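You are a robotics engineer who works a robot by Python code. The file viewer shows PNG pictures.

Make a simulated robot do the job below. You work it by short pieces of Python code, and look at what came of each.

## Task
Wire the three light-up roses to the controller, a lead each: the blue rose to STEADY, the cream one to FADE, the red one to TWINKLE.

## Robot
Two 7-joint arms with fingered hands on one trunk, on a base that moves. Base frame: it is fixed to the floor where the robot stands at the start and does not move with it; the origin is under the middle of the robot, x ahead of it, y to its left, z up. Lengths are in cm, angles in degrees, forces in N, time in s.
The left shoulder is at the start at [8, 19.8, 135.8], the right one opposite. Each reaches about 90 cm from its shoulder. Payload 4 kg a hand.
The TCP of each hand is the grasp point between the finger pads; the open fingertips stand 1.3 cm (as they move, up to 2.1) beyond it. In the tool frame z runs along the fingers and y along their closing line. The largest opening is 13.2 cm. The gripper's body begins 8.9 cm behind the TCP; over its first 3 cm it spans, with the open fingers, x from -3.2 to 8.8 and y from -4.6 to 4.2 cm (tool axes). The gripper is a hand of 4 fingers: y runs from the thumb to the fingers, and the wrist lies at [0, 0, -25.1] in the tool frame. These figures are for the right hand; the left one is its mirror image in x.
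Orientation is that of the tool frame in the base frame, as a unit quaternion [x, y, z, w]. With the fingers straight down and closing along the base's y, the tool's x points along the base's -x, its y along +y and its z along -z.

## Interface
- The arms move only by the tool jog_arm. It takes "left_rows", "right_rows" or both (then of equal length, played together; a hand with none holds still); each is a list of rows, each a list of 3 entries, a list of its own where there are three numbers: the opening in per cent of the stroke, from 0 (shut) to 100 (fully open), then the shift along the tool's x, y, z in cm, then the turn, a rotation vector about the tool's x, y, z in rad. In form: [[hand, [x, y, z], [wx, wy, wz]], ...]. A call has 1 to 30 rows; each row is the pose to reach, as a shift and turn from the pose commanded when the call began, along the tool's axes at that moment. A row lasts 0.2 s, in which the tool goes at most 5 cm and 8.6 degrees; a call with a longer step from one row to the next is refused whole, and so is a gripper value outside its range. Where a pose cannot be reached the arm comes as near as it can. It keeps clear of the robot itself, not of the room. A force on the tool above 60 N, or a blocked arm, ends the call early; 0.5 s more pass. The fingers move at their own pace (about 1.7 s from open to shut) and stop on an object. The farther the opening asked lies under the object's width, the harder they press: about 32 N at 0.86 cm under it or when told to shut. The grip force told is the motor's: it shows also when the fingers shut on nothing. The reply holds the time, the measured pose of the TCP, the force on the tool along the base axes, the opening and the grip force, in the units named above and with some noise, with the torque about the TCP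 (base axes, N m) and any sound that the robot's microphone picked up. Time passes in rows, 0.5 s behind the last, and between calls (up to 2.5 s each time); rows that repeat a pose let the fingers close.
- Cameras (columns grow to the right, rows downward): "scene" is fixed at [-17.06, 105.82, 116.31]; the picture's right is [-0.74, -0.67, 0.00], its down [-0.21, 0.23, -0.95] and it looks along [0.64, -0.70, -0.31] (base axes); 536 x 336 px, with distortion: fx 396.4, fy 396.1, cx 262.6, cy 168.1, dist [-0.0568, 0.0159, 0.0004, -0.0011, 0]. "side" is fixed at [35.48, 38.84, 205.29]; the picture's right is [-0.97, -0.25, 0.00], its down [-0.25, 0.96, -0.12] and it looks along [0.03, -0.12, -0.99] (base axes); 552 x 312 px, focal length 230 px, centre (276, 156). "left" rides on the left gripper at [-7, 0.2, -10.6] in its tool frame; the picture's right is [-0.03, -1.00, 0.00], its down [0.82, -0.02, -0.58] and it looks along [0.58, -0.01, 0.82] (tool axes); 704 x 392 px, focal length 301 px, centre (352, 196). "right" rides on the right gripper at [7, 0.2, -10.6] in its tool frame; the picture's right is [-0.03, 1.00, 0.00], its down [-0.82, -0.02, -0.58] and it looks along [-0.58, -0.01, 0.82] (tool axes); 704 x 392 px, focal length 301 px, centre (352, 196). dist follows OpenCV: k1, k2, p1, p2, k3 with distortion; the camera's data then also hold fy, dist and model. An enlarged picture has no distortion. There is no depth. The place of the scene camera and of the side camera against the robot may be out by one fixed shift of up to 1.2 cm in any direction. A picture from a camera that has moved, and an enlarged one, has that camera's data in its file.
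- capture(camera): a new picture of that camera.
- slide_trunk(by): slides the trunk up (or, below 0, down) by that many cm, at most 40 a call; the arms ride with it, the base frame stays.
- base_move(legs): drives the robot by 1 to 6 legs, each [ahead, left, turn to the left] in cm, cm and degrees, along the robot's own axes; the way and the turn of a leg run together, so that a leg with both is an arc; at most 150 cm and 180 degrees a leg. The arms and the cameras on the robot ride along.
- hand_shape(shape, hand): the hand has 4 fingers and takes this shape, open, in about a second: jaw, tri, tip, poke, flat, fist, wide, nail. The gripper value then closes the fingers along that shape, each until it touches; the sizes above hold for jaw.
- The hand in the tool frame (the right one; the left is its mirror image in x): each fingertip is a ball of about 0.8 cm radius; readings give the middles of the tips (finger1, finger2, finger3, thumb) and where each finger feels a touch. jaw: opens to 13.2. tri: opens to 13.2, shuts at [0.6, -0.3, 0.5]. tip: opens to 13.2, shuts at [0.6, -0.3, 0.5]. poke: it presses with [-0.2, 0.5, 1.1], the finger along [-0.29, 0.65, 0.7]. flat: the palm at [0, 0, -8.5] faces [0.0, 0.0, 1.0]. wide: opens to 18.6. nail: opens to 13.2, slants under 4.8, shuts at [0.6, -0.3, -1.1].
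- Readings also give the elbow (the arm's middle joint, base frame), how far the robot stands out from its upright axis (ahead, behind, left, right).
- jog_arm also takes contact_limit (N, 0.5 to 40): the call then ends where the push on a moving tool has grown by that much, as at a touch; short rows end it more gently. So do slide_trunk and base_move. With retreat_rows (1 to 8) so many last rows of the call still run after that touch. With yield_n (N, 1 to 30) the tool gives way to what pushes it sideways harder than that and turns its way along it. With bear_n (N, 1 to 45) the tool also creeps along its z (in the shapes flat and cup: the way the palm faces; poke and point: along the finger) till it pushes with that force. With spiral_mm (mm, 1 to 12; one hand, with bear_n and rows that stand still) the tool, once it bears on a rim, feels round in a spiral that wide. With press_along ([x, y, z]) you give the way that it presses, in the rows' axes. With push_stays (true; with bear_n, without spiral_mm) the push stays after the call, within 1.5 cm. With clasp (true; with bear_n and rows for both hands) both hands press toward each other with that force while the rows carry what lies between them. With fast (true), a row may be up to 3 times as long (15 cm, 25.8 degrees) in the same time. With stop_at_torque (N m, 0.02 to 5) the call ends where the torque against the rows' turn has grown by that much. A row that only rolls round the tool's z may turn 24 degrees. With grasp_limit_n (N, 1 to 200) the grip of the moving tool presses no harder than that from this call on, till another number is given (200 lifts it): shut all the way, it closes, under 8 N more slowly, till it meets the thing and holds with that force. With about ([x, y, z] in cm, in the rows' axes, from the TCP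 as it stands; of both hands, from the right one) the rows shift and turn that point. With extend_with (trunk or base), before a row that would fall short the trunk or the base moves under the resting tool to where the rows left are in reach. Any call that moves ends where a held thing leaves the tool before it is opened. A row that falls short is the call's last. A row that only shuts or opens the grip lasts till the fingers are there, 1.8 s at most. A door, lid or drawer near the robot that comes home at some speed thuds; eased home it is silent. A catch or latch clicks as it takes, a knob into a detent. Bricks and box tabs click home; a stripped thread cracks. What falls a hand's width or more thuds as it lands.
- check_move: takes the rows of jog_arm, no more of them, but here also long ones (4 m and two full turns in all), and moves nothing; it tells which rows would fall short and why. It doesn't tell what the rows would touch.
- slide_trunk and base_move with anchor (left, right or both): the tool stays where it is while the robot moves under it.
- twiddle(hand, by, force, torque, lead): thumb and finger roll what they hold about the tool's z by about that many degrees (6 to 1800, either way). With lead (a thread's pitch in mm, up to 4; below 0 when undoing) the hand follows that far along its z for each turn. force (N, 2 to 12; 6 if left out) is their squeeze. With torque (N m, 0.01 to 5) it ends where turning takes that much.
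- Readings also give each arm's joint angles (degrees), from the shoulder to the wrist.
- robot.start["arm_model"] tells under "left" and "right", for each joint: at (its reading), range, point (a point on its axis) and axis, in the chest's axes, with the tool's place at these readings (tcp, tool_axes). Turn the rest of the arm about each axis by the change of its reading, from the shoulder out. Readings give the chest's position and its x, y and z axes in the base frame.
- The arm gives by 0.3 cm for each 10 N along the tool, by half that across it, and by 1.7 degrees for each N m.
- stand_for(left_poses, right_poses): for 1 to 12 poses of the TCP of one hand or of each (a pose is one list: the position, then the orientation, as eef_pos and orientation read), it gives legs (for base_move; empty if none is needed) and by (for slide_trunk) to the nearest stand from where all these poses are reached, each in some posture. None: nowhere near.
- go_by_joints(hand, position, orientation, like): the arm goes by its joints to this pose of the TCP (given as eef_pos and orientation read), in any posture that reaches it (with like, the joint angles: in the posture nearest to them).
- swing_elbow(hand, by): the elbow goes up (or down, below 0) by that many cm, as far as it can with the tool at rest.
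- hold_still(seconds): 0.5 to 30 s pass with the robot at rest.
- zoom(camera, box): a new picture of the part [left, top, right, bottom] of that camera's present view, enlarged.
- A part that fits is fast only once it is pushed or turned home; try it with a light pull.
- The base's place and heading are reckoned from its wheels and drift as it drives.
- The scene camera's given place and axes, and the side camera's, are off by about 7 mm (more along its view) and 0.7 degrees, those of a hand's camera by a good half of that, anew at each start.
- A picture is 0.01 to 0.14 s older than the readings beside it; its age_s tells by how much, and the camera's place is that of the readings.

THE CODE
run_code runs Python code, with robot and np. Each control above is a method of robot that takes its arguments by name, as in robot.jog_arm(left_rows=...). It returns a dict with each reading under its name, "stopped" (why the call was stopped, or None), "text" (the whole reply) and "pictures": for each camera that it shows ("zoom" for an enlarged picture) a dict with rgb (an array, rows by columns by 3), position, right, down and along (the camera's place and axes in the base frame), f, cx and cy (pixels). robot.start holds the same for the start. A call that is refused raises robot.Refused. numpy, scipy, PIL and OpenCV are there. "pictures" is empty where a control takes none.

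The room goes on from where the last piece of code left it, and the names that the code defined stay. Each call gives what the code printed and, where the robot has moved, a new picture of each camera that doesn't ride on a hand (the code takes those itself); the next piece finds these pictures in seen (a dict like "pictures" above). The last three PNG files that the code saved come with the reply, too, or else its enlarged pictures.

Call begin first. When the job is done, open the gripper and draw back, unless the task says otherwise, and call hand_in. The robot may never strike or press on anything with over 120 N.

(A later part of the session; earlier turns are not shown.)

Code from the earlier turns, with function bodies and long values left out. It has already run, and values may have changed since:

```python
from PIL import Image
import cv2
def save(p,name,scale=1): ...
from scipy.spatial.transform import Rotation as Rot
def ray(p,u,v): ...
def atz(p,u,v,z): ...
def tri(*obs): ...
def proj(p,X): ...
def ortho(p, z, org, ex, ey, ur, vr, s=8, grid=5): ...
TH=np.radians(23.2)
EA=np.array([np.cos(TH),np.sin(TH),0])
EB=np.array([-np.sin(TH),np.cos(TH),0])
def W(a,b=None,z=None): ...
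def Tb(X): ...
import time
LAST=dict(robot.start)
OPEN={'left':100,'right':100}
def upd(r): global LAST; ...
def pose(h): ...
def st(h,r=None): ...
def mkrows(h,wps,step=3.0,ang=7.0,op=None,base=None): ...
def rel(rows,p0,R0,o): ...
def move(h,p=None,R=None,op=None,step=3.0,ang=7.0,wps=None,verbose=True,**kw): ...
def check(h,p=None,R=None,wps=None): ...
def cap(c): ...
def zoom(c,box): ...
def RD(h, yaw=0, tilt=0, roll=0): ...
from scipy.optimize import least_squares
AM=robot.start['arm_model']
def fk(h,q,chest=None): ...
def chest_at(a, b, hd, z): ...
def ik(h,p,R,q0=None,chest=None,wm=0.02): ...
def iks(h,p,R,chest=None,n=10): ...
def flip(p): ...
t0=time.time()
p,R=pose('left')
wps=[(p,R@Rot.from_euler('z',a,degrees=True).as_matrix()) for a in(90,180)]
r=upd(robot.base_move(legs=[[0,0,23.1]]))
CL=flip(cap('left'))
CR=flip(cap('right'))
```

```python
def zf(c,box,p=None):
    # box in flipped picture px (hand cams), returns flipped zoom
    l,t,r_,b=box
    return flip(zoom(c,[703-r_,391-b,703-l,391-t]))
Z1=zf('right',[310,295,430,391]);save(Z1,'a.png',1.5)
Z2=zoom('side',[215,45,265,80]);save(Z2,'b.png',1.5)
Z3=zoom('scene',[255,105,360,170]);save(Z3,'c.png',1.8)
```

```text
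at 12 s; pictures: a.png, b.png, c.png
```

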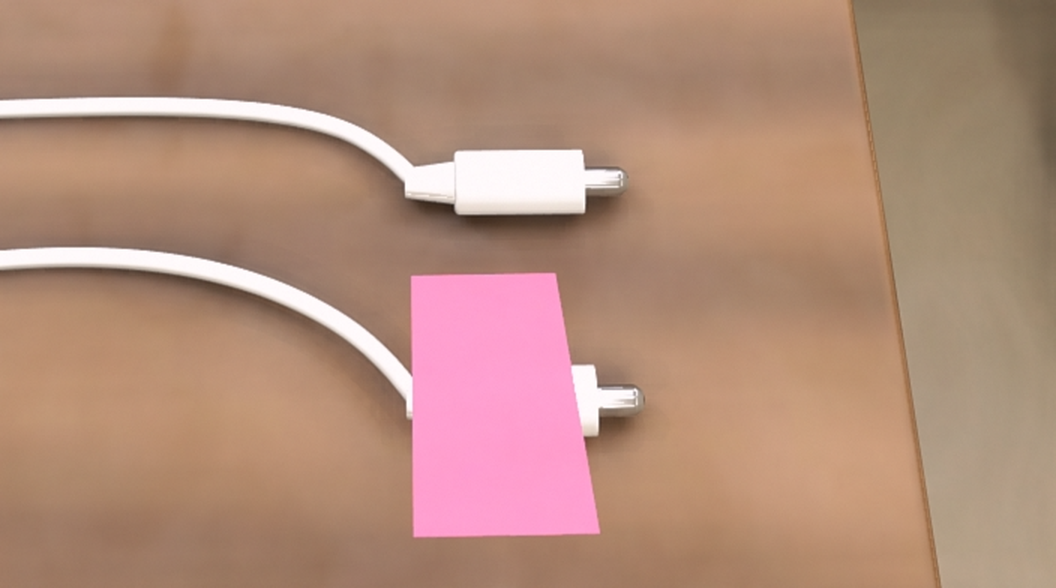

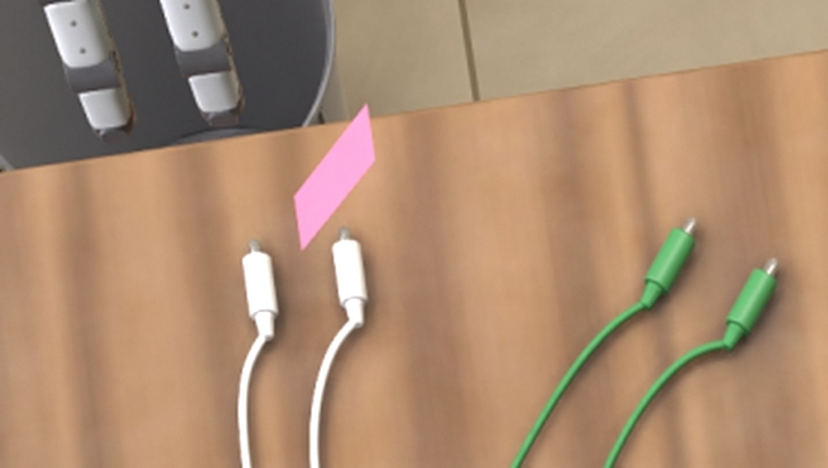

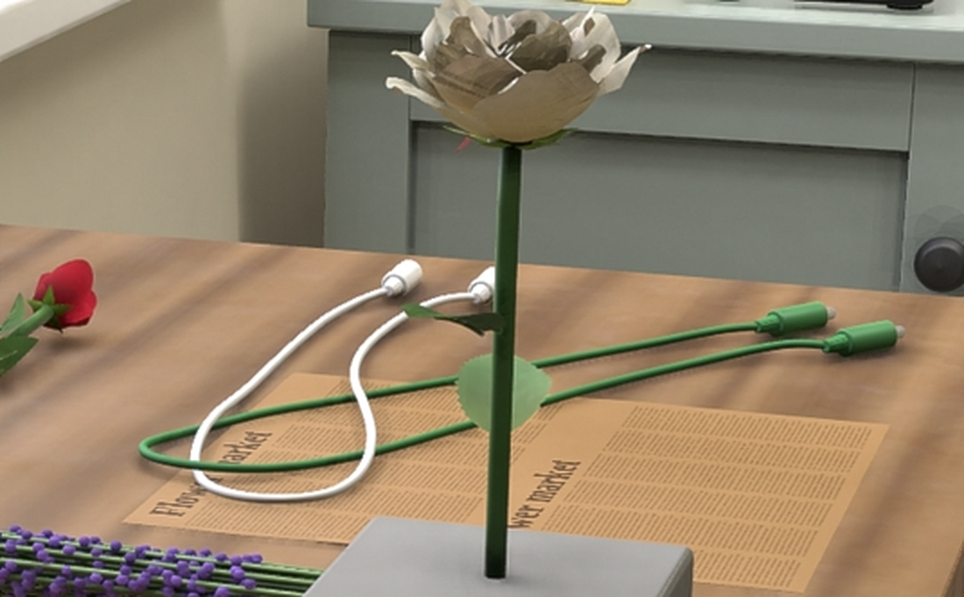

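```python
for c1,c2 in[((411,276),(302,249)),((556,273),(294,197)),((599,533),(367,103)),((414,537),(375,160))]:
    X,e=tri((Z1,c1[0]/1.5,c1[1]/1.5),(Z2,c2[0]/1.5,c2[1]/1.5));print(Tb(X),e)
X,e=tri((Z1,628/1.5,180/1.5),(Z2,253/1.5,240/1.5));print('W1 tip',Tb(X),e)
X,e=tri((Z1,646/1.5,398/1.5),(Z2,344/1.5,227/1.5));print('W2 tip',Tb(X),e)
for u,v in[(405,183),(455,183),(585,182),(628,180),(520,151),(520,214),(600,166),(600,195)]: print(Tb(atz(Z1,u/1.5,v/1.5,79.3)))
Z4=zf('right',[80,295,260,391]);save(Z4,'a.png',1.5)
Z5=zoom('side',[222,158,250,196]);
Z6=zf('left',[410,190,540,270])
Image.fromarray(ortho(Z6,78.9,[0,0],-EB,EA,[-28,0],[58,80],s=36,grid=2)).save('b.png')
Z7=zoom('side',[225,92,255,126]);save(Z7,'c.png',2)
```

```text
[ 62.08 -47.97  83.3 ] [0.14 0.14]
[ 62.14 -50.55  82.88] [0.16 0.16]
[ 57.92 -50.38  89.18] [0.23 0.23]
[ 57.94 -47.86  89.28] [0.21 0.21]
W1 tip [ 65.   -52.76  76.21] [0.15 0.15]
W2 tip [ 60.87 -52.67  76.38] [0.19 0.19]
[ 64.31 -47.91  79.3 ]
[ 64.28 -48.91  79.3 ]
[ 64.21 -51.51  79.3 ]
[ 64.22 -52.38  79.3 ]
[ 64.84 -50.25  79.3 ]
[ 63.66 -50.17  79.3 ]
[ 64.5  -51.84  79.3 ]
[ 63.96 -51.79  79.3 ]
at 12 s; pictures: a.png, b.png, c.png
```

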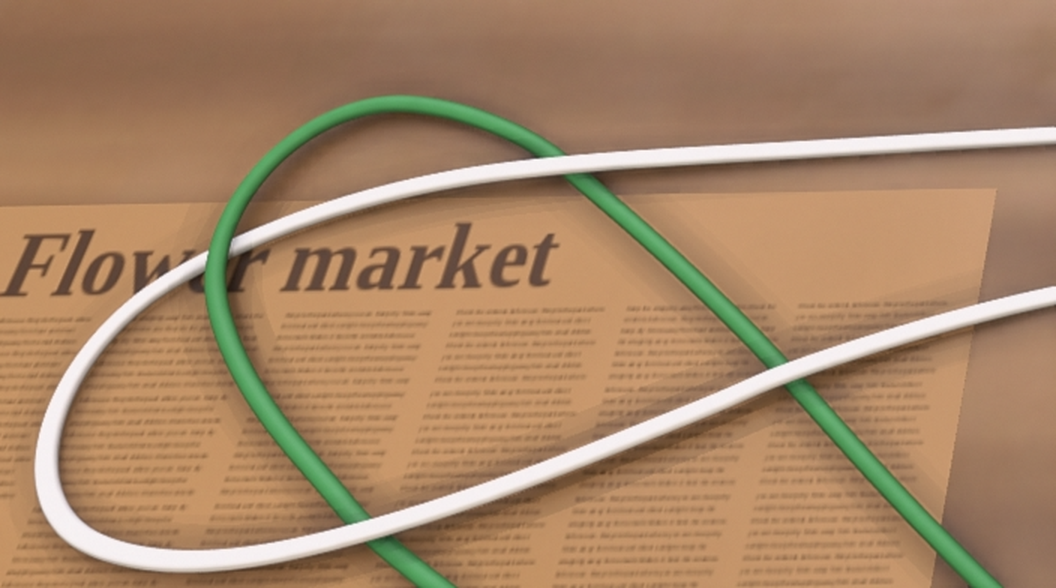

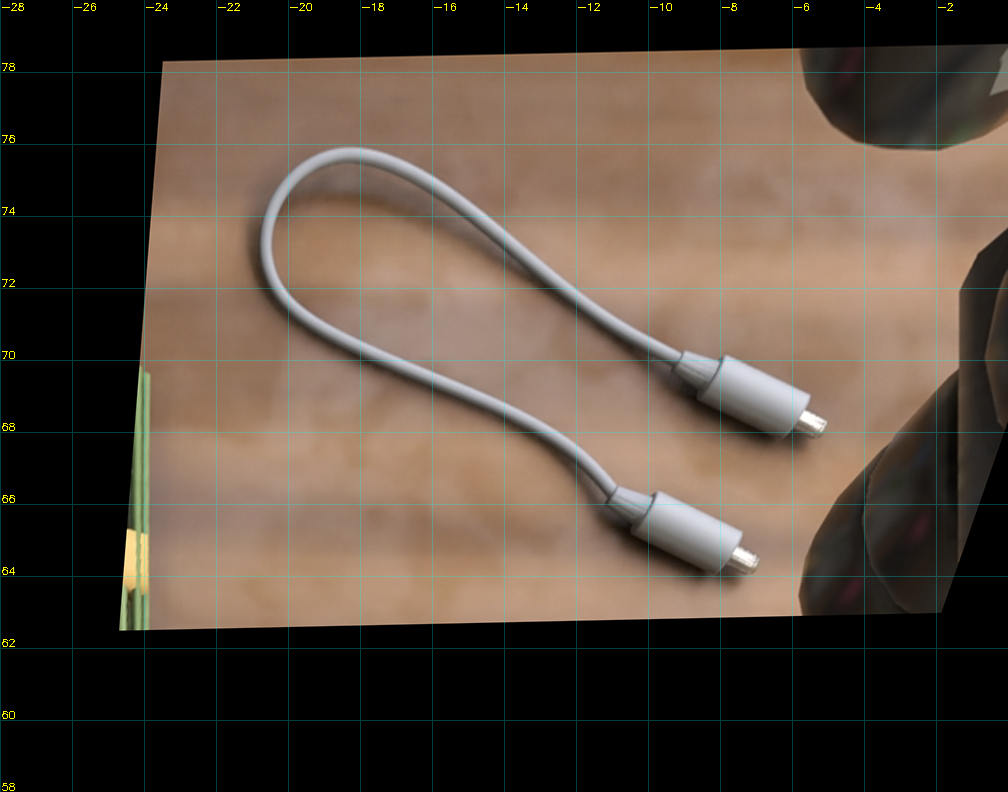

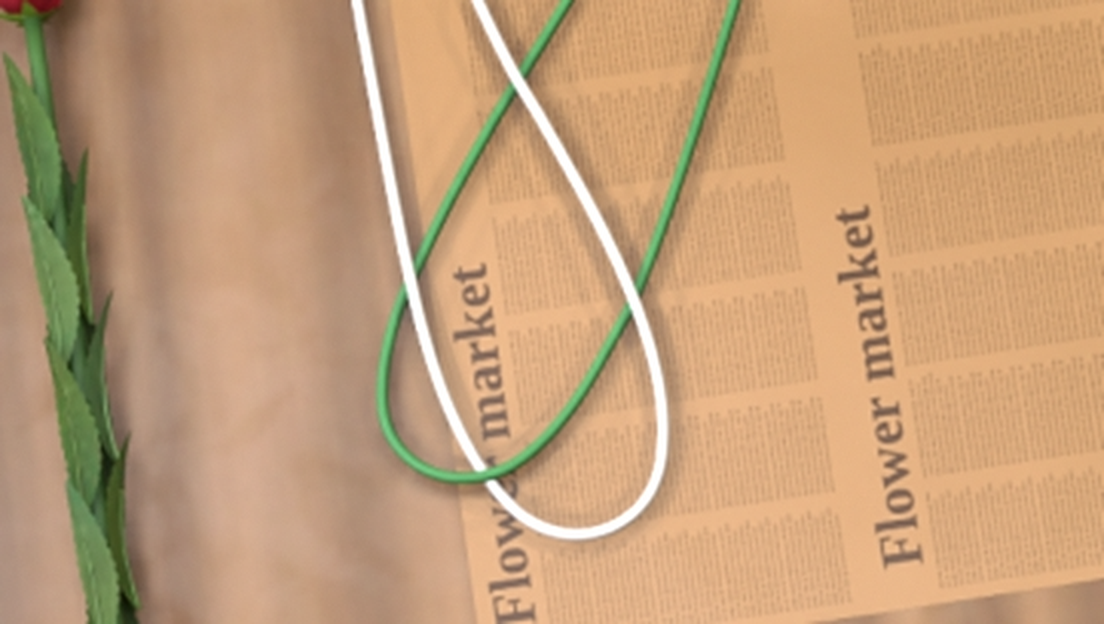

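```python
def grip(h,op,n=1,**kw):
    OPEN[h]=op
    return upd(robot.jog_arm(**{h+'_rows':[[op,[0,0,0],[0,0,0]]]*n},**kw))
ims=[]
for sh in('tri','tip','nail'):
    upd(robot.hand_shape(shape=sh,hand='right'))
    row=[]
    for op in(25,9):
        r=grip('right',op)
        print(sh,op,r['right_width'],r['right_fingertips'])
        row.append(flip(cap('right'))['rgb'])
    ims.append(np.hstack(row))
Image.fromarray(np.vstack(ims).astype(np.uint8)).save('a.png')
```

```text
tri 25 3.24 [[1.76, 2.41, 0.47], [-1.76, 2.41, 0.53], [-1.81, -2.35, 0.49], [1.83, -2.42, 0.53]]
tri 9 1.07 [[1.77, 1.08, 0.6], [-1.87, 1.07, 0.51], [-1.71, -1.13, 0.58], [1.8, -1.32, 0.53]]
tip 25 2.96 [[1.78, 2.06, 0.58], [-1.79, 2.12, 0.51], [-1.84, -2.05, 0.5], [1.75, -2.26, 0.5]]
tip 9 1.05 [[1.78, 0.95, 0.43], [-1.8, 0.96, 0.39], [-1.78, -1.0, 0.43], [1.74, -1.13, 0.35]]
nail 25 3.25 [[1.86, 2.29, -1.05], [-1.79, 2.17, -1.12], [-1.76, -2.25, -1.18], [1.81, -2.56, -1.01]]
nail 9 1.12 [[1.78, 1.33, -1.09], [-1.8, 1.28, -1.1], [-1.79, -1.29, -1.15], [1.89, -1.42, -1.07]]
at 26 s; pictures: scene, side, a.png
```

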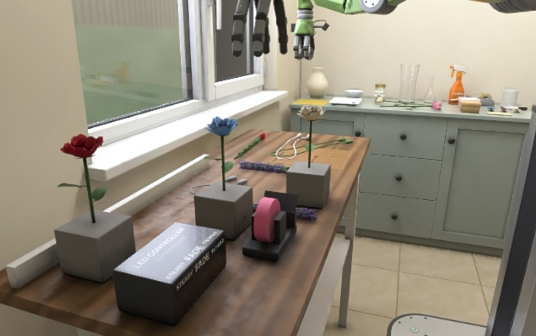

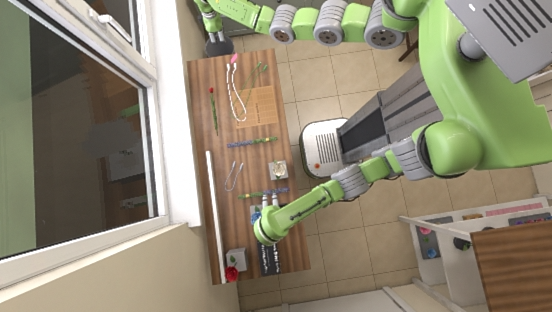

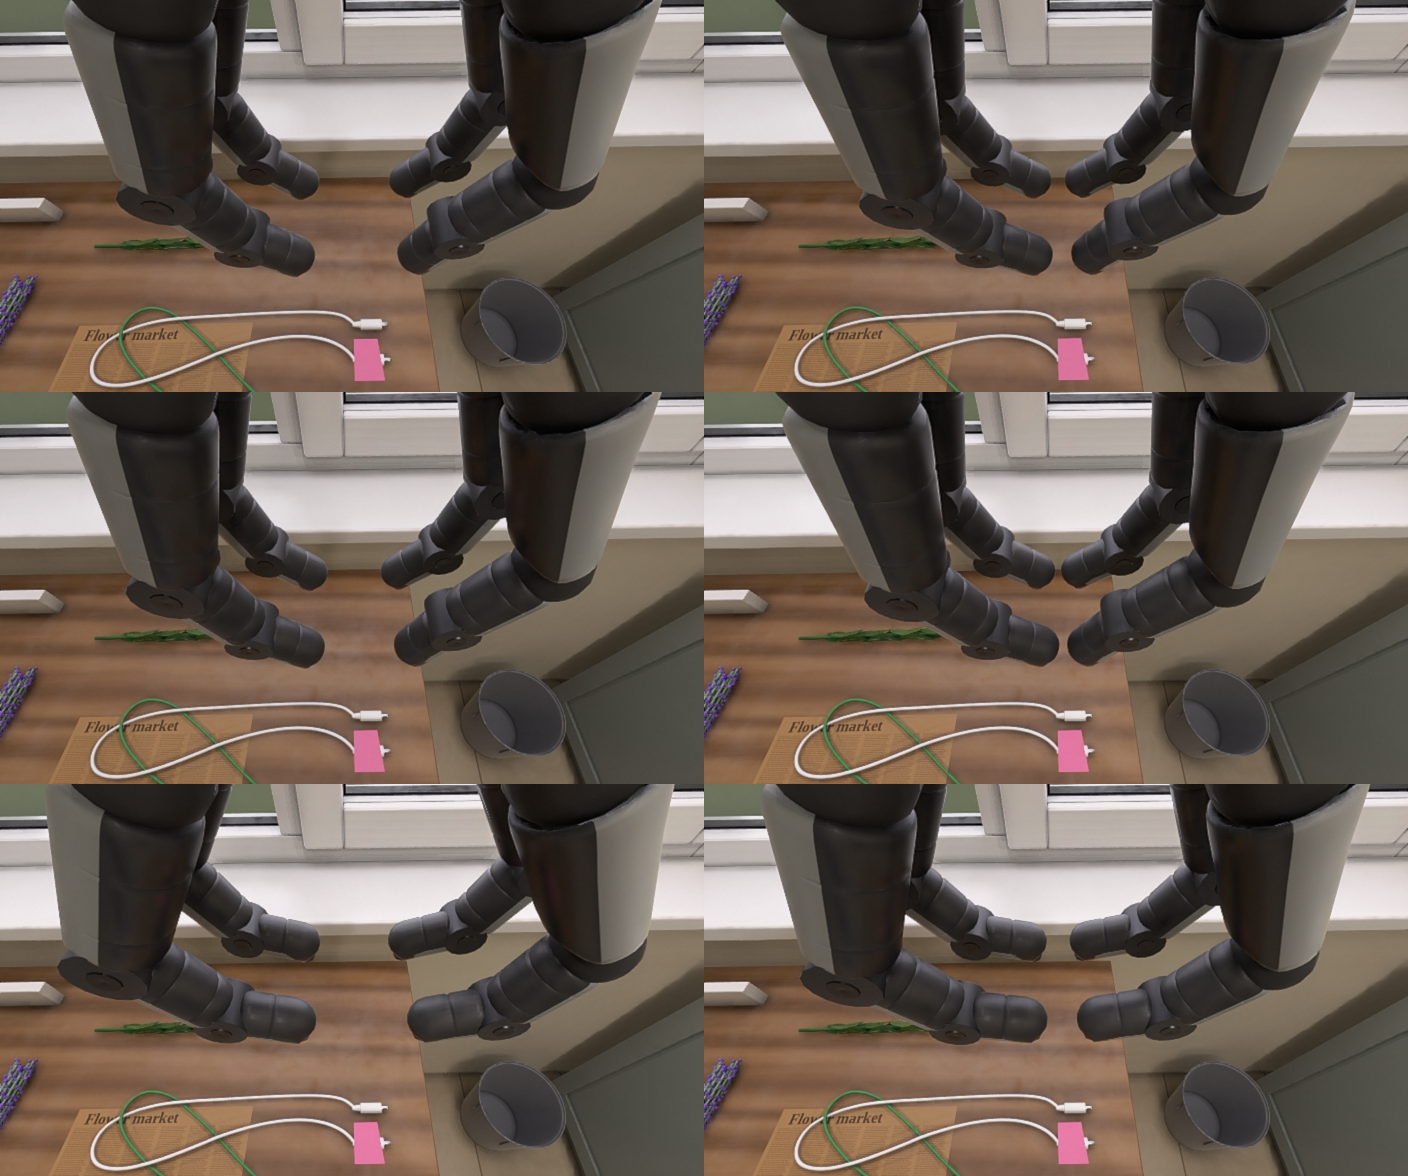

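```python
upd(robot.hand_shape(shape='jaw',hand='right'));OPEN['right']=100
pt=W(55,-35,108);Rt=RD('right')
sol=iks('right',pt,Rt);print([(np.round(q),round(m)) for q,e,m in sol])
q=[s for s in sol if s[0][5]<0][0][0]
try:
    r=upd(robot.go_by_joints(hand='right',position=pt.tolist(),orientation=Rot.from_matrix(Rt).as_quat().tolist(),like=q.tolist()))
    print(r['text'])
except robot.Refused as e: print('refused',e)
st('right')
```

```text
[(array([  18.,    8.,   70.,   31.,   55., -141.,  -53.]), 23), (array([ 18.,   8.,  71.,  31., 125., 141.,  17.]), 23)]
t: 34.9
left_eef_pos: [34.61, 50.38, 114.19]
left_orientation: [0.98, 0.199, -0.001, -0.002]
left_wrist_force: [-0.6, -0.1, -0.2]
left_ft_torque: [0.03, -0.02, -0.02]
left_width: 13.18
left_gripper_force: 0.0
left_shape: jaw
left_fingertips: [[-1.81, 7.36, 0.48], [1.72, 7.38, 0.52], [1.76, -7.39, 0.48], [-1.72, -7.41, 0.48]]
left_joint angles: [17.0, -2.6, 86.2, 34.7, 74.6, -164.5, -32.2]
left_elbow: [12.1, 31.88, 128.0]
right_eef_pos: [62.36, 9.41, 105.27]
right_orientation: [-0.255, 0.832, 0.377, 0.318]
right_wrist_force: [-7.0, -2.2, -7.8]
right_ft_torque: [0.66, -0.41, -0.43]
right_width: 13.2
right_gripper_force: 0.1
right_shape: jaw
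right_fingertips: [[1.9, 7.45, 0.45], [-1.83, 7.36, 0.58], [-1.85, -7.38, 0.5], [1.86, -7.44, 0.65]]
right_joint angles: [16.3, 23.2, -27.6, 115.1, 77.5, -92.6, -85.9]
right_elbow: [23.72, -14.16, 110.97]
trunk travel left (down, up): [-83.7, 0.3]
robot x, y, heading: [-0.15, 0.25, 22.8]
stands out: [66.7, 27.5, 41.4, 35.8]
chest position: [0.48, 0.29, 143.31]
chest axes: [[0.9215, 0.3884, -0.0039], [-0.3885, 0.9215, -0.0007], [0.0033, 0.0022, 1.0]]
right T [ 61.02 -15.92 105.27] x [-0.69  0.09 -0.72] z [ 0.62  0.59 -0.51] F [-7.3   0.74 -7.8 ] w 13.2 g 0.1 stop None t 34.9
at 35 s; pictures: scene, side
```

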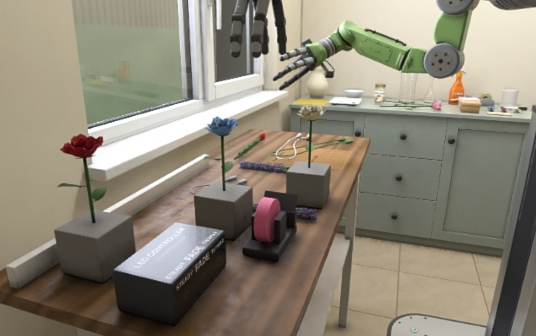

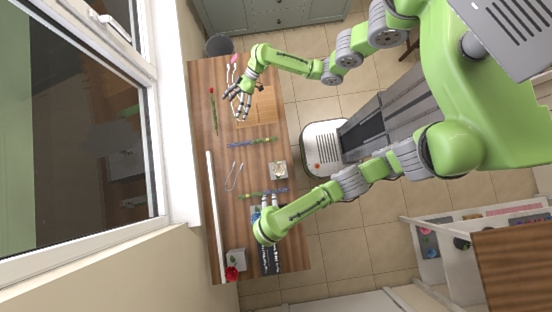

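```python
r=upd(robot.hold_still(seconds=1.0));print(r['text']);st('right')
```

```text
t: 35.9
left_eef_pos: [34.31, 50.3, 114.35]
left_orientation: [0.98, 0.199, 0.0, -0.002]
left_wrist_force: [-0.5, -0.4, -0.2]
left_mean force: [0.06, 0.01, -0.34]
left_ft_torque: [-0.03, 0.02, -0.01]
left_width: 13.18
left_gripper_force: 0.1
left_shape: jaw
left_fingertips: [[-1.81, 7.36, 0.48], [1.72, 7.38, 0.52], [1.76, -7.39, 0.48], [-1.72, -7.41, 0.48]]
left_joint angles: [17.1, -2.8, 86.5, 34.7, 74.7, -164.6, -32.2]
left_elbow: [12.22, 31.71, 128.4]
right_eef_pos: [65.81, -10.13, 106.57]
right_orientation: [-0.199, 0.978, -0.007, 0.063]
right_wrist_force: [-0.6, 0.3, -0.5]
right_mean force: [-1.99, -3.33, -1.53]
right_ft_torque: [0.03, -0.01, -0.01]
right_width: 13.2
right_gripper_force: 0.0
right_shape: jaw
right_fingertips: [[1.82, 7.39, 0.56], [-1.83, 7.36, 0.58], [-1.76, -7.4, 0.61], [1.79, -7.38, 0.64]]
right_joint angles: [17.6, 45.9, -27.8, 107.7, 75.8, -165.6, -31.9]
right_elbow: [35.59, -13.32, 116.78]
trunk travel left (down, up): [-83.7, 0.3]
robot x, y, heading: [-0.16, 0.25, 22.8]
stands out: [59.5, 27.5, 41.4, 43.4]
chest position: [0.32, 0.11, 143.26]
chest axes: [[0.9215, 0.3884, -0.0024], [-0.3884, 0.9215, -0.0002], [0.0021, 0.0011, 1.0]]
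right T [ 56.5  -35.24 106.57] x [-0.99  0.   -0.12] z [ 0.12 -0.04 -0.99] F [-0.43  0.51 -0.5 ] w 13.2 g 0.0 stop None t 35.9
at 36 s; pictures: scene, side
```

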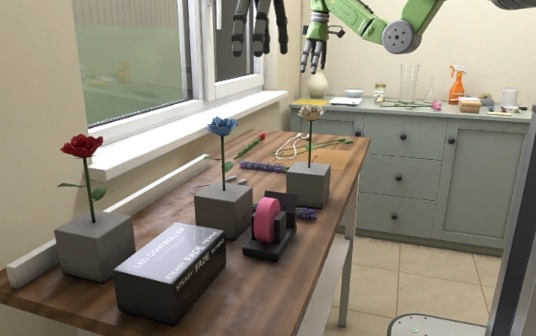

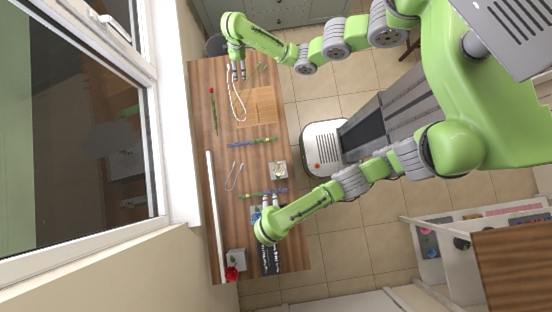

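```python
r=upd(robot.swing_elbow(hand='right',by=12));print(r['text'][-900:]);st('right')
r=upd(robot.hold_still(seconds=0.5));st('right');print(LAST['right_joint angles'])
```

```text
.72, 7.38, 0.52], [1.76, -7.39, 0.48], [-1.72, -7.41, 0.48]]
left_joint angles: [17.1, -2.8, 86.5, 34.7, 74.7, -164.6, -32.2]
left_elbow: [12.42, 31.8, 128.49]
right_eef_pos: [65.86, -10.09, 106.55]
right_orientation: [-0.2, 0.978, -0.006, 0.063]
right_wrist_force: [-0.4, 0.3, -0.7]
right_ft_torque: [0.02, -0.02, -0.02]
right_width: 13.2
right_gripper_force: 0.1
right_shape: jaw
right_fingertips: [[1.82, 7.39, 0.56], [-1.83, 7.36, 0.58], [-1.76, -7.4, 0.61], [1.79, -7.38, 0.64]]
right_joint angles: [17.6, 45.9, -27.8, 107.7, 75.8, -165.5, -32.0]
right_elbow: [35.75, -13.24, 116.89]
right hand out of reach, approached as far as the arm can: row 1
trunk travel left (down, up): [-83.7, 0.3]
robot x, y, heading: [-0.15, 0.25, 22.8]
stands out: [59.5, 27.5, 41.3, 43.4]
chest position: [0.45, 0.16, 143.15]
chest axes: [[0.9215, 0.3884, -0.0027], [-0.3884, 0.9215, 0.0001], [0.0025, 0.001, 1.0]]
right T [ 56.56 -35.22 106.55] x [-0.99 -0.   -0.12] z [ 0.12 -0.04 -0.99] F [-0.25  0.43 -0.7 ] w 13.2 g 0.1 stop None t 37.3
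right T [ 56.5  -35.41 106.63] x [-0.99 -0.   -0.12] z [ 0.12 -0.04 -0.99] F [-0.13 -0.05  0.2 ] w 13.2 g 0.1 stop None t 37.9
[17.6, 45.9, -27.8, 107.7, 75.8, -165.5, -32.0]
at 38 s; pictures: scene, side
```

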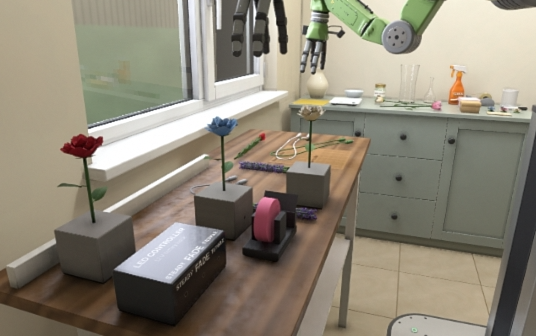

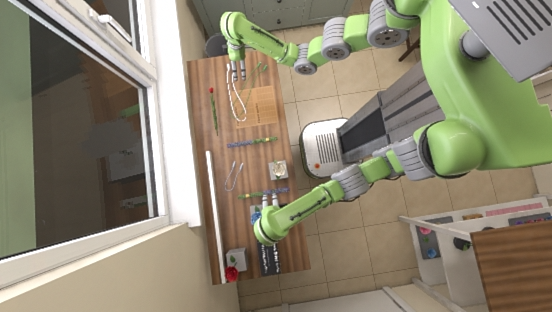

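```python
p,R=pose('right')
move('right',p+[0,0,-6],R,step=1.5);print(LAST['right_joint angles'])
r=upd(robot.swing_elbow(hand='right',by=10));print(r['text'][-600:]);st('right')
move('right',W(56,-33,101),RD('right'),step=1.5);print(LAST['right_joint angles'])
```

```text
short by 2.6872104495182363 es: [17.6, 44.3, -27.8, 101.6, 75.8, -165.5, -32.0]
right_elbow: [34.89, -13.34, 116.34]
right joints allow a turn about the tool's z of: [240.0, -130.0]
trunk travel left (down, up): [-83.7, 0.3]
robot x, y, heading: [-0.15, 0.25, 22.8]
stands out: [60.7, 27.5, 41.3, 42.7]
chest position: [0.45, 0.16, 143.15]
chest axes: [[0.9215, 0.3884, -0.0027], [-0.3884, 0.9215, 0.0001], [0.0025, 0.001, 1.0]]
right T [ 54.28 -34.73 101.98] x [-1.    0.    0.01] z [-0.01  0.   -1.  ] F [ 0.16 -0.39 -0.1 ] w 13.2 g 0.0 stop None t 39.3
[17.6, 44.3, -27.8, 101.6, 75.8, -165.5, -32.0]
 [0.01, -0.02, -0.02]
right_width: 13.2
right_gripper_force: 0.0
right_shape: jaw
right_fingertips: [[1.82, 7.39, 0.56], [-1.83, 7.36, 0.58], [-1.76, -7.4, 0.61], [1.79, -7.38, 0.64]]
right_joint angles: [17.6, 44.0, -27.8, 102.1, 75.8, -165.5, -32.0]
right_elbow: [34.66, -13.42, 116.14]
right hand out of reach, approached as far as the arm can: row 1
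trunk travel left (down, up): [-83.7, 0.3]
robot x, y, heading: [-0.15, 0.25, 22.8]
stands out: [60.5, 27.5, 41.3, 42.7]
chest position: [0.45, 0.16, 143.15]
chest axes: [[0.9215, 0.3884, -0.0027], [-0.3884, 0.9215, 0.0001], [0.0025, 0.001, 1.0]]
right T [ 54.13 -34.73 102.12] x [-1.  0.  0.] z [-0.  0. -1.] F [-1.16 -0.16  0.1 ] w 13.2 g 0.0 stop None t 40.5
right T [ 56.04 -33.06 101.15] x [-1.  0.  0.] z [-0.  0. -1.] F [ 0.59 -0.91 -0.7 ] w 13.2 g 0.1 stop None t 41.6
[15.1, 45.3, -27.7, 97.7, 65.9, -154.8, -39.4]
at 42 s; pictures: scene, side
```

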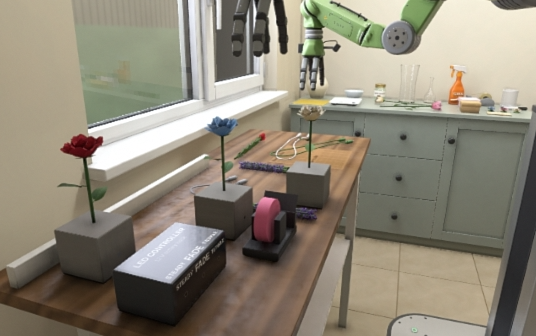

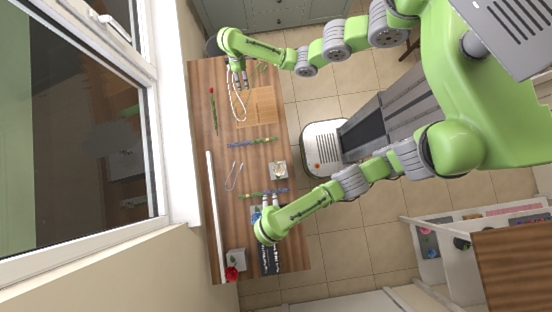

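```python
r=upd(robot.swing_elbow(hand='right',by=8));print(r['text'][-650:]);st('right')
r=upd(robot.hold_still(seconds=0.5));print(LAST['right_joint angles'],LAST['right_elbow'])
```

```text
.51, -8.18, 101.37]
right_orientation: [-0.201, 0.98, -0.001, 0.002]
right_wrist_force: [0.2, -0.1, 0.4]
right_ft_torque: [0.0, -0.03, 0.0]
right_width: 13.2
right_gripper_force: 0.1
right_shape: jaw
right_fingertips: [[1.82, 7.39, 0.56], [-1.83, 7.36, 0.58], [-1.76, -7.4, 0.61], [1.79, -7.38, 0.64]]
right_joint angles: [15.0, 45.2, -27.6, 98.1, 65.8, -154.7, -39.4]
right_elbow: [35.19, -12.45, 116.59]
trunk travel left (down, up): [-84.2, -0.3]
robot x, y, heading: [-0.15, 0.25, 22.8]
stands out: [62.2, 27.5, 41.3, 40.9]
chest position: [0.45, 0.17, 143.15]
chest axes: [[0.9215, 0.3884, -0.0028], [-0.3884, 0.9215, 0.0], [0.0026, 0.001, 1.0]]
right T [ 56.07 -32.93 101.37] x [-1.  0. -0.] z [ 0. -0. -1.] F [ 0.14 -0.17  0.4 ] w 13.2 g 0.1 stop None t 44.1
[15.0, 45.2, -27.6, 98.1, 65.8, -154.7, -39.4] [35.19, -12.45, 116.59]
at 45 s; pictures: scene, side
```

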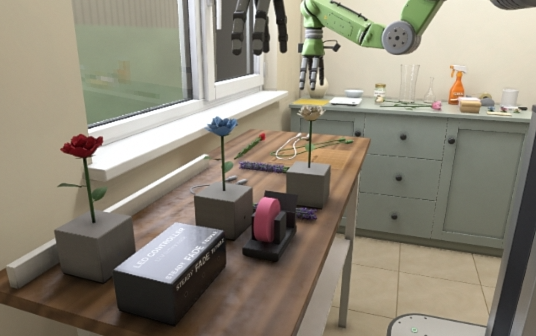

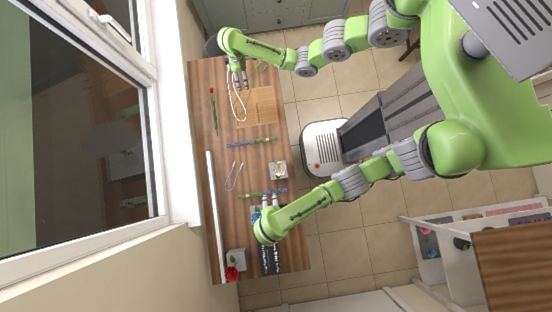

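```python
pt=W(56,-33,101);Rt=RD('right')
q,e,mg=ik('right',pt,Rt,[15,8,55,40,50,-130,-55]);print(q,e,mg)
try:
    r=upd(robot.go_by_joints(hand='right',position=pt.tolist(),orientation=Rot.from_matrix(Rt).as_quat().tolist(),like=q.tolist()))
except robot.Refused as e: print('refused',e)
st('right');print(LAST['right_joint angles'])
r=upd(robot.hold_still(seconds=1));st('right');print(LAST['right_joint angles'],LAST['right_elbow'])
```

```text
[  15.11    9.06   54.66   39.99   47.4  -130.53  -58.09] 1.1063585909049233e-13 33.47190429061331
right T [ 56.17 -32.98 101.26] x [-1.    0.    0.01] z [-0.01  0.   -1.  ] F [0.09 0.72 0.9 ] w 13.2 g 0.0 stop None t 47.5
[15.0, 46.2, -27.7, 96.7, 67.4, -156.6, -37.8]
right T [ 56.04 -32.94 101.52] x [-1.  0.  0.] z [-0. -0. -1.] F [-0.32 -0.74 -0.5 ] w 13.2 g 0.0 stop None t 48.5
[15.0, 45.4, -27.5, 98.3, 67.5, -156.7, -37.6] [35.66, -12.19, 116.52]
at 48 s; pictures: scene, side
```

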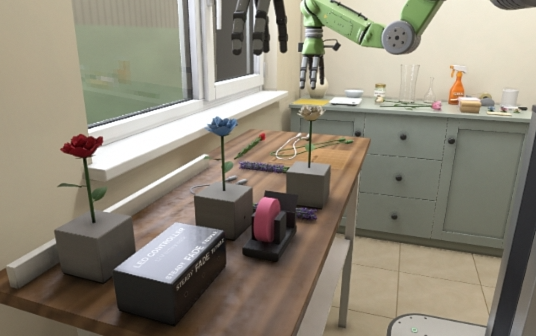

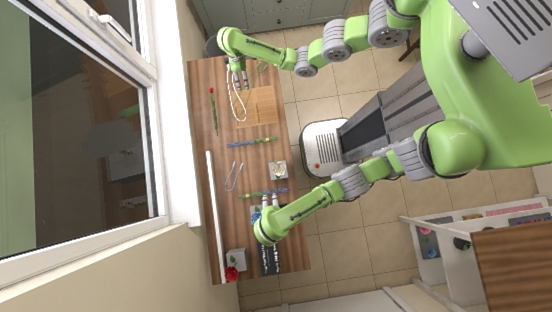

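```python
def shot(h):
    r=upd(robot.hold_still(seconds=0.5))
    p=flip(cap(h));p['tcp']=pose(h);return p
CAL={'right':[],'left':[]}
for a,b,z,yaw,tilt in[(56,-25,96,0,0),(50,-25,90,0,0),(50,-32,92,30,0),(50,-18,92,-30,0),(48,-25,92,0,20),(54,-24,88,-60,-10),(54,-24,88,50,-10)]:
    move('right',W(a,b,z),RD('right',yaw,tilt),step=2.5,ang=6,verbose=False)
    CAL['right'].append(shot('right'));st('right');print(LAST['right_joint angles'])
Image.fromarray(np.vstack([np.hstack([CAL['right'][i]['rgb'],CAL['right'][i+1]['rgb']]) for i in(0,2,4)])).save('a.png')
```

```text
right T [ 55.91 -25.01  95.74] x [-1.  0.  0.] z [-0. -0. -1.] F [0.25 0.33 0.  ] w 13.2 g 0.0 stop None t 51.0
[5.9, 38.8, -25.2, 95.0, 53.3, -139.2, -42.8]
right T [ 50.05 -25.15  89.98] x [-1.  0. -0.] z [ 0.  0. -1.] F [-0.17 -0.14  0.  ] w 13.2 g 0.0 stop None t 52.7
[7.0, 26.7, -25.2, 102.2, 46.9, -129.6, -50.5]
right T [ 50.09 -31.83  92.01] x [-0.86 -0.5  -0.  ] z [-0.  0. -1.] F [-0.26 -0.11 -0.8 ] w 13.2 g 0.1 stop None t 54.7
[15.9, 28.4, -22.2, 99.9, 50.5, -134.8, -86.2]
right T [ 49.84 -18.11  91.87] x [-0.87  0.5   0.  ] z [ 0.  0. -1.] F [-0.25 -0.33  0.3 ] w 13.2 g 0.1 stop None t 58.0
[-2.5, 25.9, -24.0, 105.4, 51.5, -136.4, -6.6]
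right T [ 48.18 -24.94  92.3 ] x [-0.94 -0.   -0.34] z [ 0.34 -0.01 -0.94] F [ 0.3  -0.56  0.7 ] w 13.2 g 0.1 stop None t 60.2
[8.9, 6.8, -19.6, 121.6, 37.5, -108.0, -64.3]
right T [ 54.02 -24.1   87.79] x [-0.49  0.85  0.18] z [-0.09  0.15 -0.98] F [-0.41 -0.7   0.  ] w 13.2 g 0.1 stop None t 63.6
[9.3, 38.0, -23.6, 78.8, 50.7, -123.2, 4.0]
right T [ 53.92 -23.91  88.04] x [-0.64 -0.75  0.18] z [-0.11 -0.14 -0.98] F [-0.09 -0.72 -0.1 ] w 13.2 g 0.0 stop None t 68.3
[0.6, 34.0, -16.2, 76.1, 35.6, -124.4, -98.2]
at 68 s; pictures: scene, side, a.png
```

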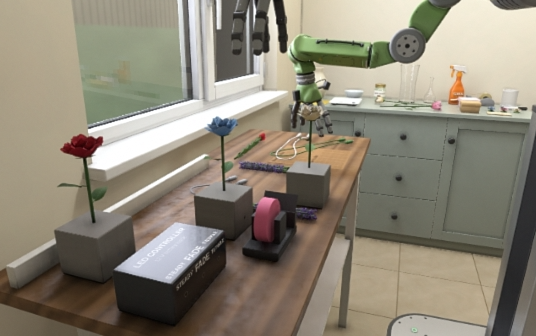

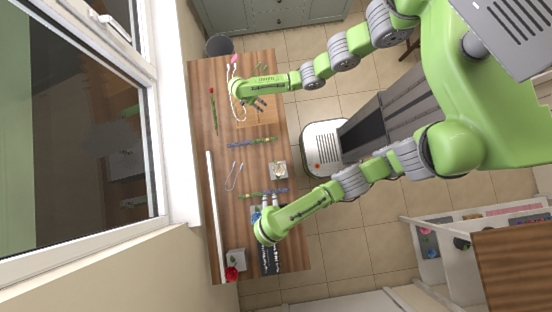

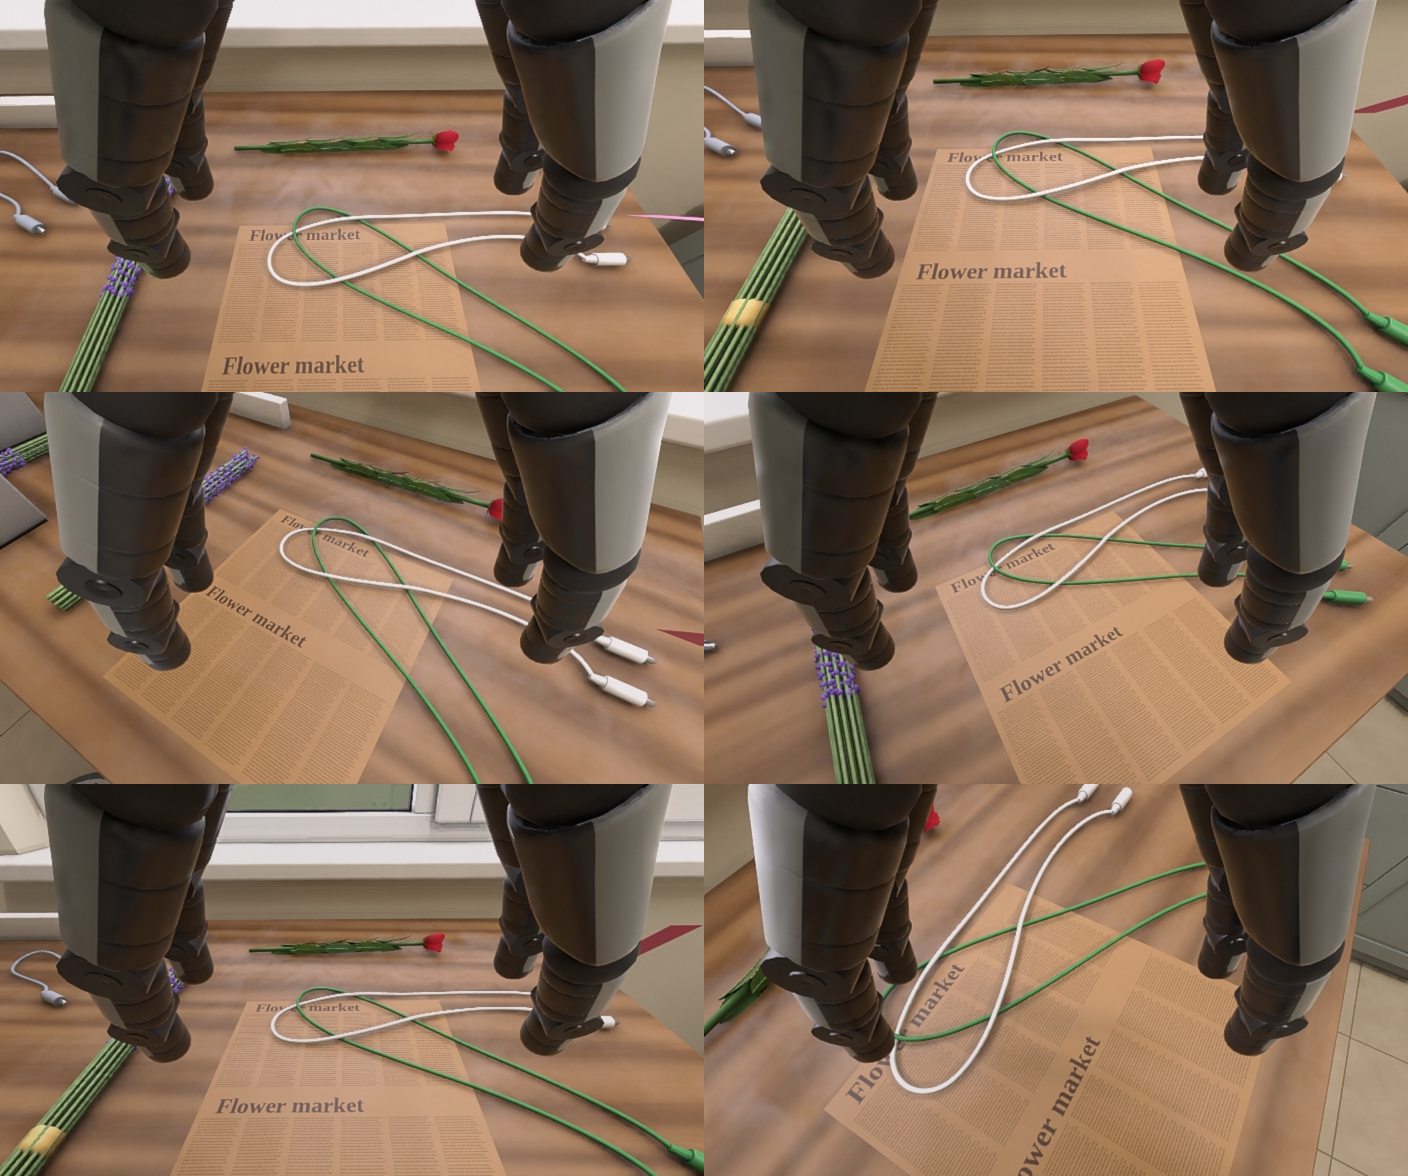

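```python
MOUNT={'right':np.zeros(6),'left':np.zeros(6)}
def corr(p,h,m=None):
    # apply mount correction in the camera's own axes
    m=MOUNT[h] if m is None else m
    q=dict(p);C=np.c_[p['right'],p['down'],p['along']]
    U,_,Vt=np.linalg.svd(C);C=U@Vt
    q['position']=p['position']+C@m[:3];C2=C@Rot.from_rotvec(m[3:6]).as_matrix()
    q['right'],q['down'],q['along']=C2.T
    return q
def calib(h,pics,z0,ur,vr,keep=None,s=20):
    m=MOUNT[h].copy();z=z0
    for it in range(2):
        ps=[corr(p,h,m) for p in pics]
        ims=[cv2.cvtColor(ortho(p,z,[0,0],-EB,EA,ur,vr,s=s,grid=0),cv2.COLOR_RGB2GRAY) for p in ps]
        sift=cv2.SIFT_create(contrastThreshold=0.015)
        feats=[]
        for p,im in zip(ps,ims):
            mask=cv2.erode((im>85).astype(np.uint8),np.ones((5,5)))
            mask=np.maximum(mask,cv2.morphologyEx(mask,cv2.MORPH_CLOSE,np.ones((21,21))))
            feats.append(sift.detectAndCompute(im,mask))
        obs=[]
        def px(i,pt): return proj(ps[i],W(vr[1]-pt[1]/s,-(ur[0]+pt[0]/s),z))
        for i in range(len(ps)):
            for j in range(i):
                if feats[i][1] is None or feats[j][1] is None: continue
                ms=cv2.BFMatcher().knnMatch(feats[i][1],feats[j][1],k=2)
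                for a,b in ms:
                    A=np.array(feats[i][0][a.queryIdx].pt);B=np.array(feats[j][0][a.trainIdx].pt)
                    if a.distance<0.7*b.distance and np.linalg.norm(A-B)<(2.0 if it==0 else 0.6)*s:
                        if keep is None or keep(vr[1]-A[1]/s,-(ur[0]+A[0]/s)): obs.append((i,j,*px(i,A),*px(j,B)))
        obs=np.array(obs)
        def res(x):
            cs=[corr(p,h,x[:6]) for p in pics];out=np.zeros((len(obs),2,2))
            for k in(0,1):
                for i,c in enumerate(cs):
                    sel=obs[:,k]==i
                    d=c['along']+((obs[sel,2+2*k]-c['cx'])/c['f'])[:,None]*c['right']+((obs[sel,3+2*k]-c['cy'])/c['f'])[:,None]*c['down']
                    out[sel,k]=(c['position']+d*((x[6]-c['position'][2])/d[:,2])[:,None])[:,:2]
            return np.r_[(out[:,0]-out[:,1]).ravel(),x[:3]*0.3,x[3:6]*15]
        sol=least_squares(res,np.r_[m,z],loss='soft_l1',f_scale=0.08)
        m,z=sol.x[:6],sol.x[6]
        print(len(obs),'matches; med err',np.median(np.abs(res(sol.x))),'before',np.median(np.abs(res(np.r_[np.zeros(6),z]))),'m',m[:3],np.degrees(m[3:]),'z',z)
    return m,z
m,z=calib('right',CAL['right'],78.6,[10,36],[40,66])
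MOUNT['right']=m
Image.fromarray(np.hstack([ortho(corr(p,'right'),z,[0,0],-EB,EA,[10,36],[40,70],s=14,grid=5) for p in CAL['right'][1:5]])).save('a.png')
```

```text
3043 matches; med err 0.0332145819123566 before 0.16289670273520018 m [-0.07 -0.07  0.71] [-0.47 -0.46 -0.25] z 77.74921285606828
2995 matches; med err 0.031398631513655184 before 0.16207609255420108 m [-0.07 -0.07  0.71] [-0.47 -0.47 -0.25] z 77.73925341921931
at 68 s; pictures: a.png
```

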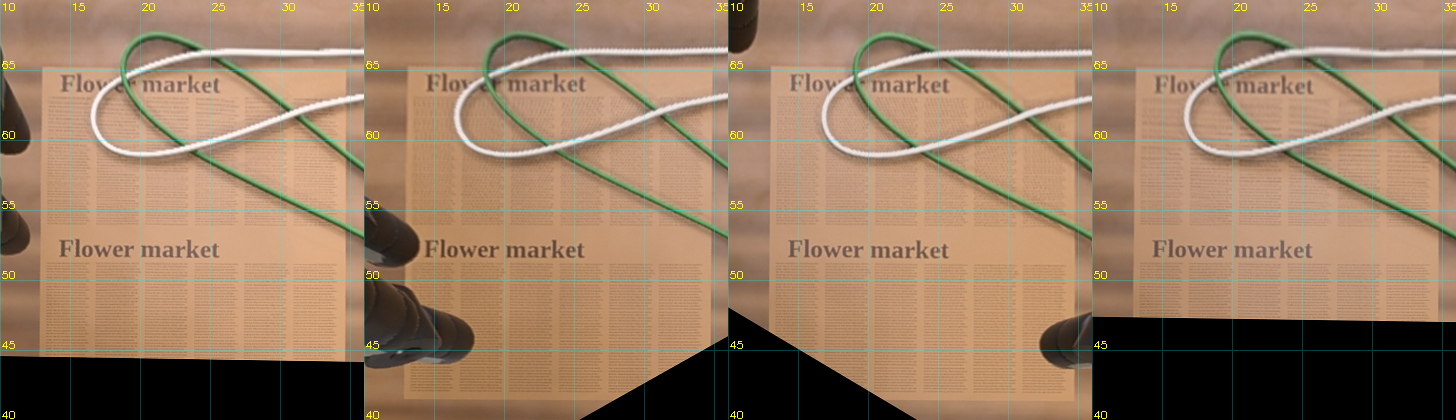

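```python
move('right',W(46,-24,86),RD('right'),op=10,step=2.5)
move('right',W(46,-24,80.8),RD('right'),step=1.5)
r=move('right',W(46,-24,78.3),RD('right'),step=0.15,contact_limit=2.5)
print(r['text'])
r=upd(robot.hold_still(seconds=0.6));st('right');print(r['right_mean force'],r['right_fingertips'])
```

```text
right T [ 45.85 -23.97  86.14] x [-1.  0. -0.] z [ 0.  0. -1.] F [ 0.2 -0.3 -0.5] w 1.64 g 0.8 stop None t 70.4
right T [ 46.04 -24.05  80.75] x [-1.  0.  0.] z [-0.  0. -1.] F [ 0.08  0.95 -0.1 ] w 1.34 g 0.0 stop None t 71.6
STOPPED stopped in row 11 (right hand): the force on the tool changed by as much as was asked; the commanded pose now lies on the row's line, as far along as the tool got
right T [ 46.05 -23.98  79.51] x [-1.  0.  0.] z [-0.  0. -1.] F [-0.46 -0.56 -0.9 ] w 1.34 g 0.0 stop stopped in row 11 (right hand): the force on the tool changed by as much as was asked; the commanded pose now lies on the row's line, as far along as the tool got t 74.3
t: 74.3
left_eef_pos: [34.44, 50.39, 114.52]
left_orientation: [0.98, 0.199, 0.0, -0.002]
left_wrist_force: [-0.2, -0.3, -0.2]
left_ft_torque: [-0.01, -0.03, -0.01]
left_width: 13.18
left_gripper_force: 0.0
left_shape: jaw
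left_fingertips: [[-1.81, 7.36, 0.48], [1.72, 7.38, 0.52], [1.76, -7.39, 0.48], [-1.72, -7.41, 0.48]]
left_joint angles: [17.0, -2.5, 86.9, 34.0, 74.8, -164.7, -32.0]
left_elbow: [12.35, 31.61, 128.6]
right_eef_pos: [51.77, -3.9, 79.51]
right_orientation: [-0.201, 0.98, 0.002, -0.001]
right_wrist_force: [-0.2, -0.7, -0.9]
right_ft_torque: [-0.02, 0.02, 0.0]
right_width: 1.34
right_gripper_force: 0.0
right_shape: jaw
right_fingertips: [[1.88, 1.53, 0.49], [-1.84, 1.38, 0.45], [-1.8, -1.39, 0.51], [1.76, -1.55, 0.48]]
right_joint angles: [6.1, 15.9, -16.8, 87.4, 33.0, -104.4, -63.7]
right_elbow: [22.63, -12.74, 110.18]
right joints allow a turn about the tool's z of: [230.0, -100.0]
trunk travel left (down, up): [-84.3, -0.3]
robot x, y, heading: [-0.15, 0.25, 22.8]
stands out: [57.3, 27.5, 41.3, 29.7]
chest position: [0.41, 0.15, 143.27]
chest axes: [[0.9215, 0.3884, -0.0024], [-0.3884, 0.9215, -0.0002], [0.0022, 0.0011, 1.0]]
stopped in row 11 (right hand): the force on the tool changed by as much as was asked; the commanded pose now lies on the row's line, as far along as the tool got
right T [ 45.98 -24.03  79.79] x [-1.  0. -0.] z [ 0. -0. -1.] F [ 0.11 -1.02  0.1 ] w 1.34 g 0.1 stop None t 74.9
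[0.0, 0.16, -0.25] [[1.88, 1.53, 0.49], [-1.84, 1.38, 0.45], [-1.8, -1.39, 0.51], [1.76, -1.55, 0.48]]
at 75 s; pictures: scene, side
```

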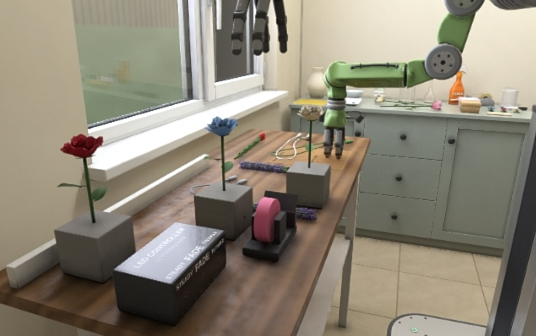

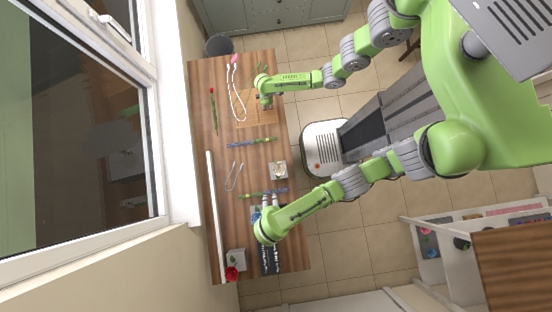

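```python
def jog(h,d=(0,0,0),rv=(0,0,0),n=1,still=0,op=None,**kw):
    # d: shift in TABLE axes; rv: turn in table axes (deg); relative to the commanded pose
    if op is not None: OPEN[h]=op
    p,R=pose(h);dt=R.T@W(d);rt=R.T@W(np.radians(rv))
    rows=[[OPEN[h],(dt*i/n).tolist(),(rt*i/n).tolist()] for i in range(1,n+1)]
    rows+=[rows[-1]]*still
    return upd(getattr(robot,'jog_arm')(**{h+'_rows':rows},**kw))
tot=0
for i in range(8):
    r=jog('right',(0,0,-0.15),still=4);tot+=0.15
    print(round(tot,2),r['right_eef_pos'][2],r.get('right_mean force'),r['right_ft_torque'],[l for l in r['text'].split('\n') if 'touch' in l])
    if r['right_mean force'][2]>5: break
print(r['right_fingertips'])
```

```text
0.15 79.56 [0.14, 0.03, 0.16] [0.03, -0.02, -0.01] []
0.3 79.52 [0.01, 0.64, 1.5] [0.01, 0.07, 0.01] []
0.45 79.5 [-0.49, 0.27, 3.95] [-0.02, 0.07, -0.01] []
0.6 79.5 [-2.0, -0.16, 8.86] [-0.16, 0.12, -0.01] ['right_touch: [-, -, -, [1.67, -1.61, 1.55]]']
[[1.88, 1.53, 0.49], [-1.72, 1.46, 0.55], [-1.8, -1.39, 0.51], [1.77, -1.42, 0.56]]
at 80 s; pictures: scene, side
```

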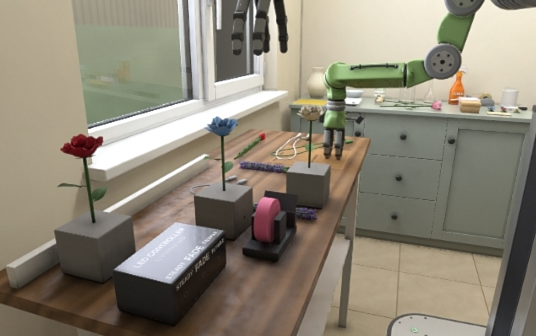

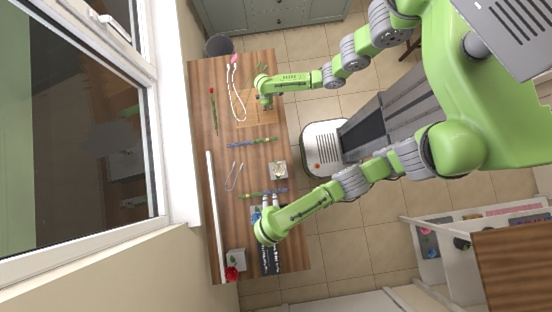

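```python
ZT=78.0
jog('right',(0,0,3),n=3)
move('right',W(50,-30,96),RD('right'),step=2.5)
move('right',W(45,-60,100),RD('right'),step=2.5)
print(check('left',wps=[(W(55,0,113),RD('left')),(W(54,-18,108),RD('left')),(W(52,-22,94),RD('left'))]))
```

```text
right T [ 49.98 -30.28  96.19] x [-1. -0.  0.] z [-0. -0. -1.] F [-0.01  0.22 -0.2 ] w 1.47 g 0.0 stop None t 82.6
right T [ 45.05 -59.74  99.78] x [-1. -0.  0.] z [-0.  0. -1.] F [0.2  0.46 0.  ] w 1.48 g 0.1 stop None t 86.3
every row is in reach
left fingertips at the last pose, as now bent (base frame): [[57.7, -7.2, 93.5], [61.0, -5.8, 93.5], [55.2, 7.8, 93.5], [51.9, 6.4, 93.5]]
at 86 s; pictures: scene, side
```

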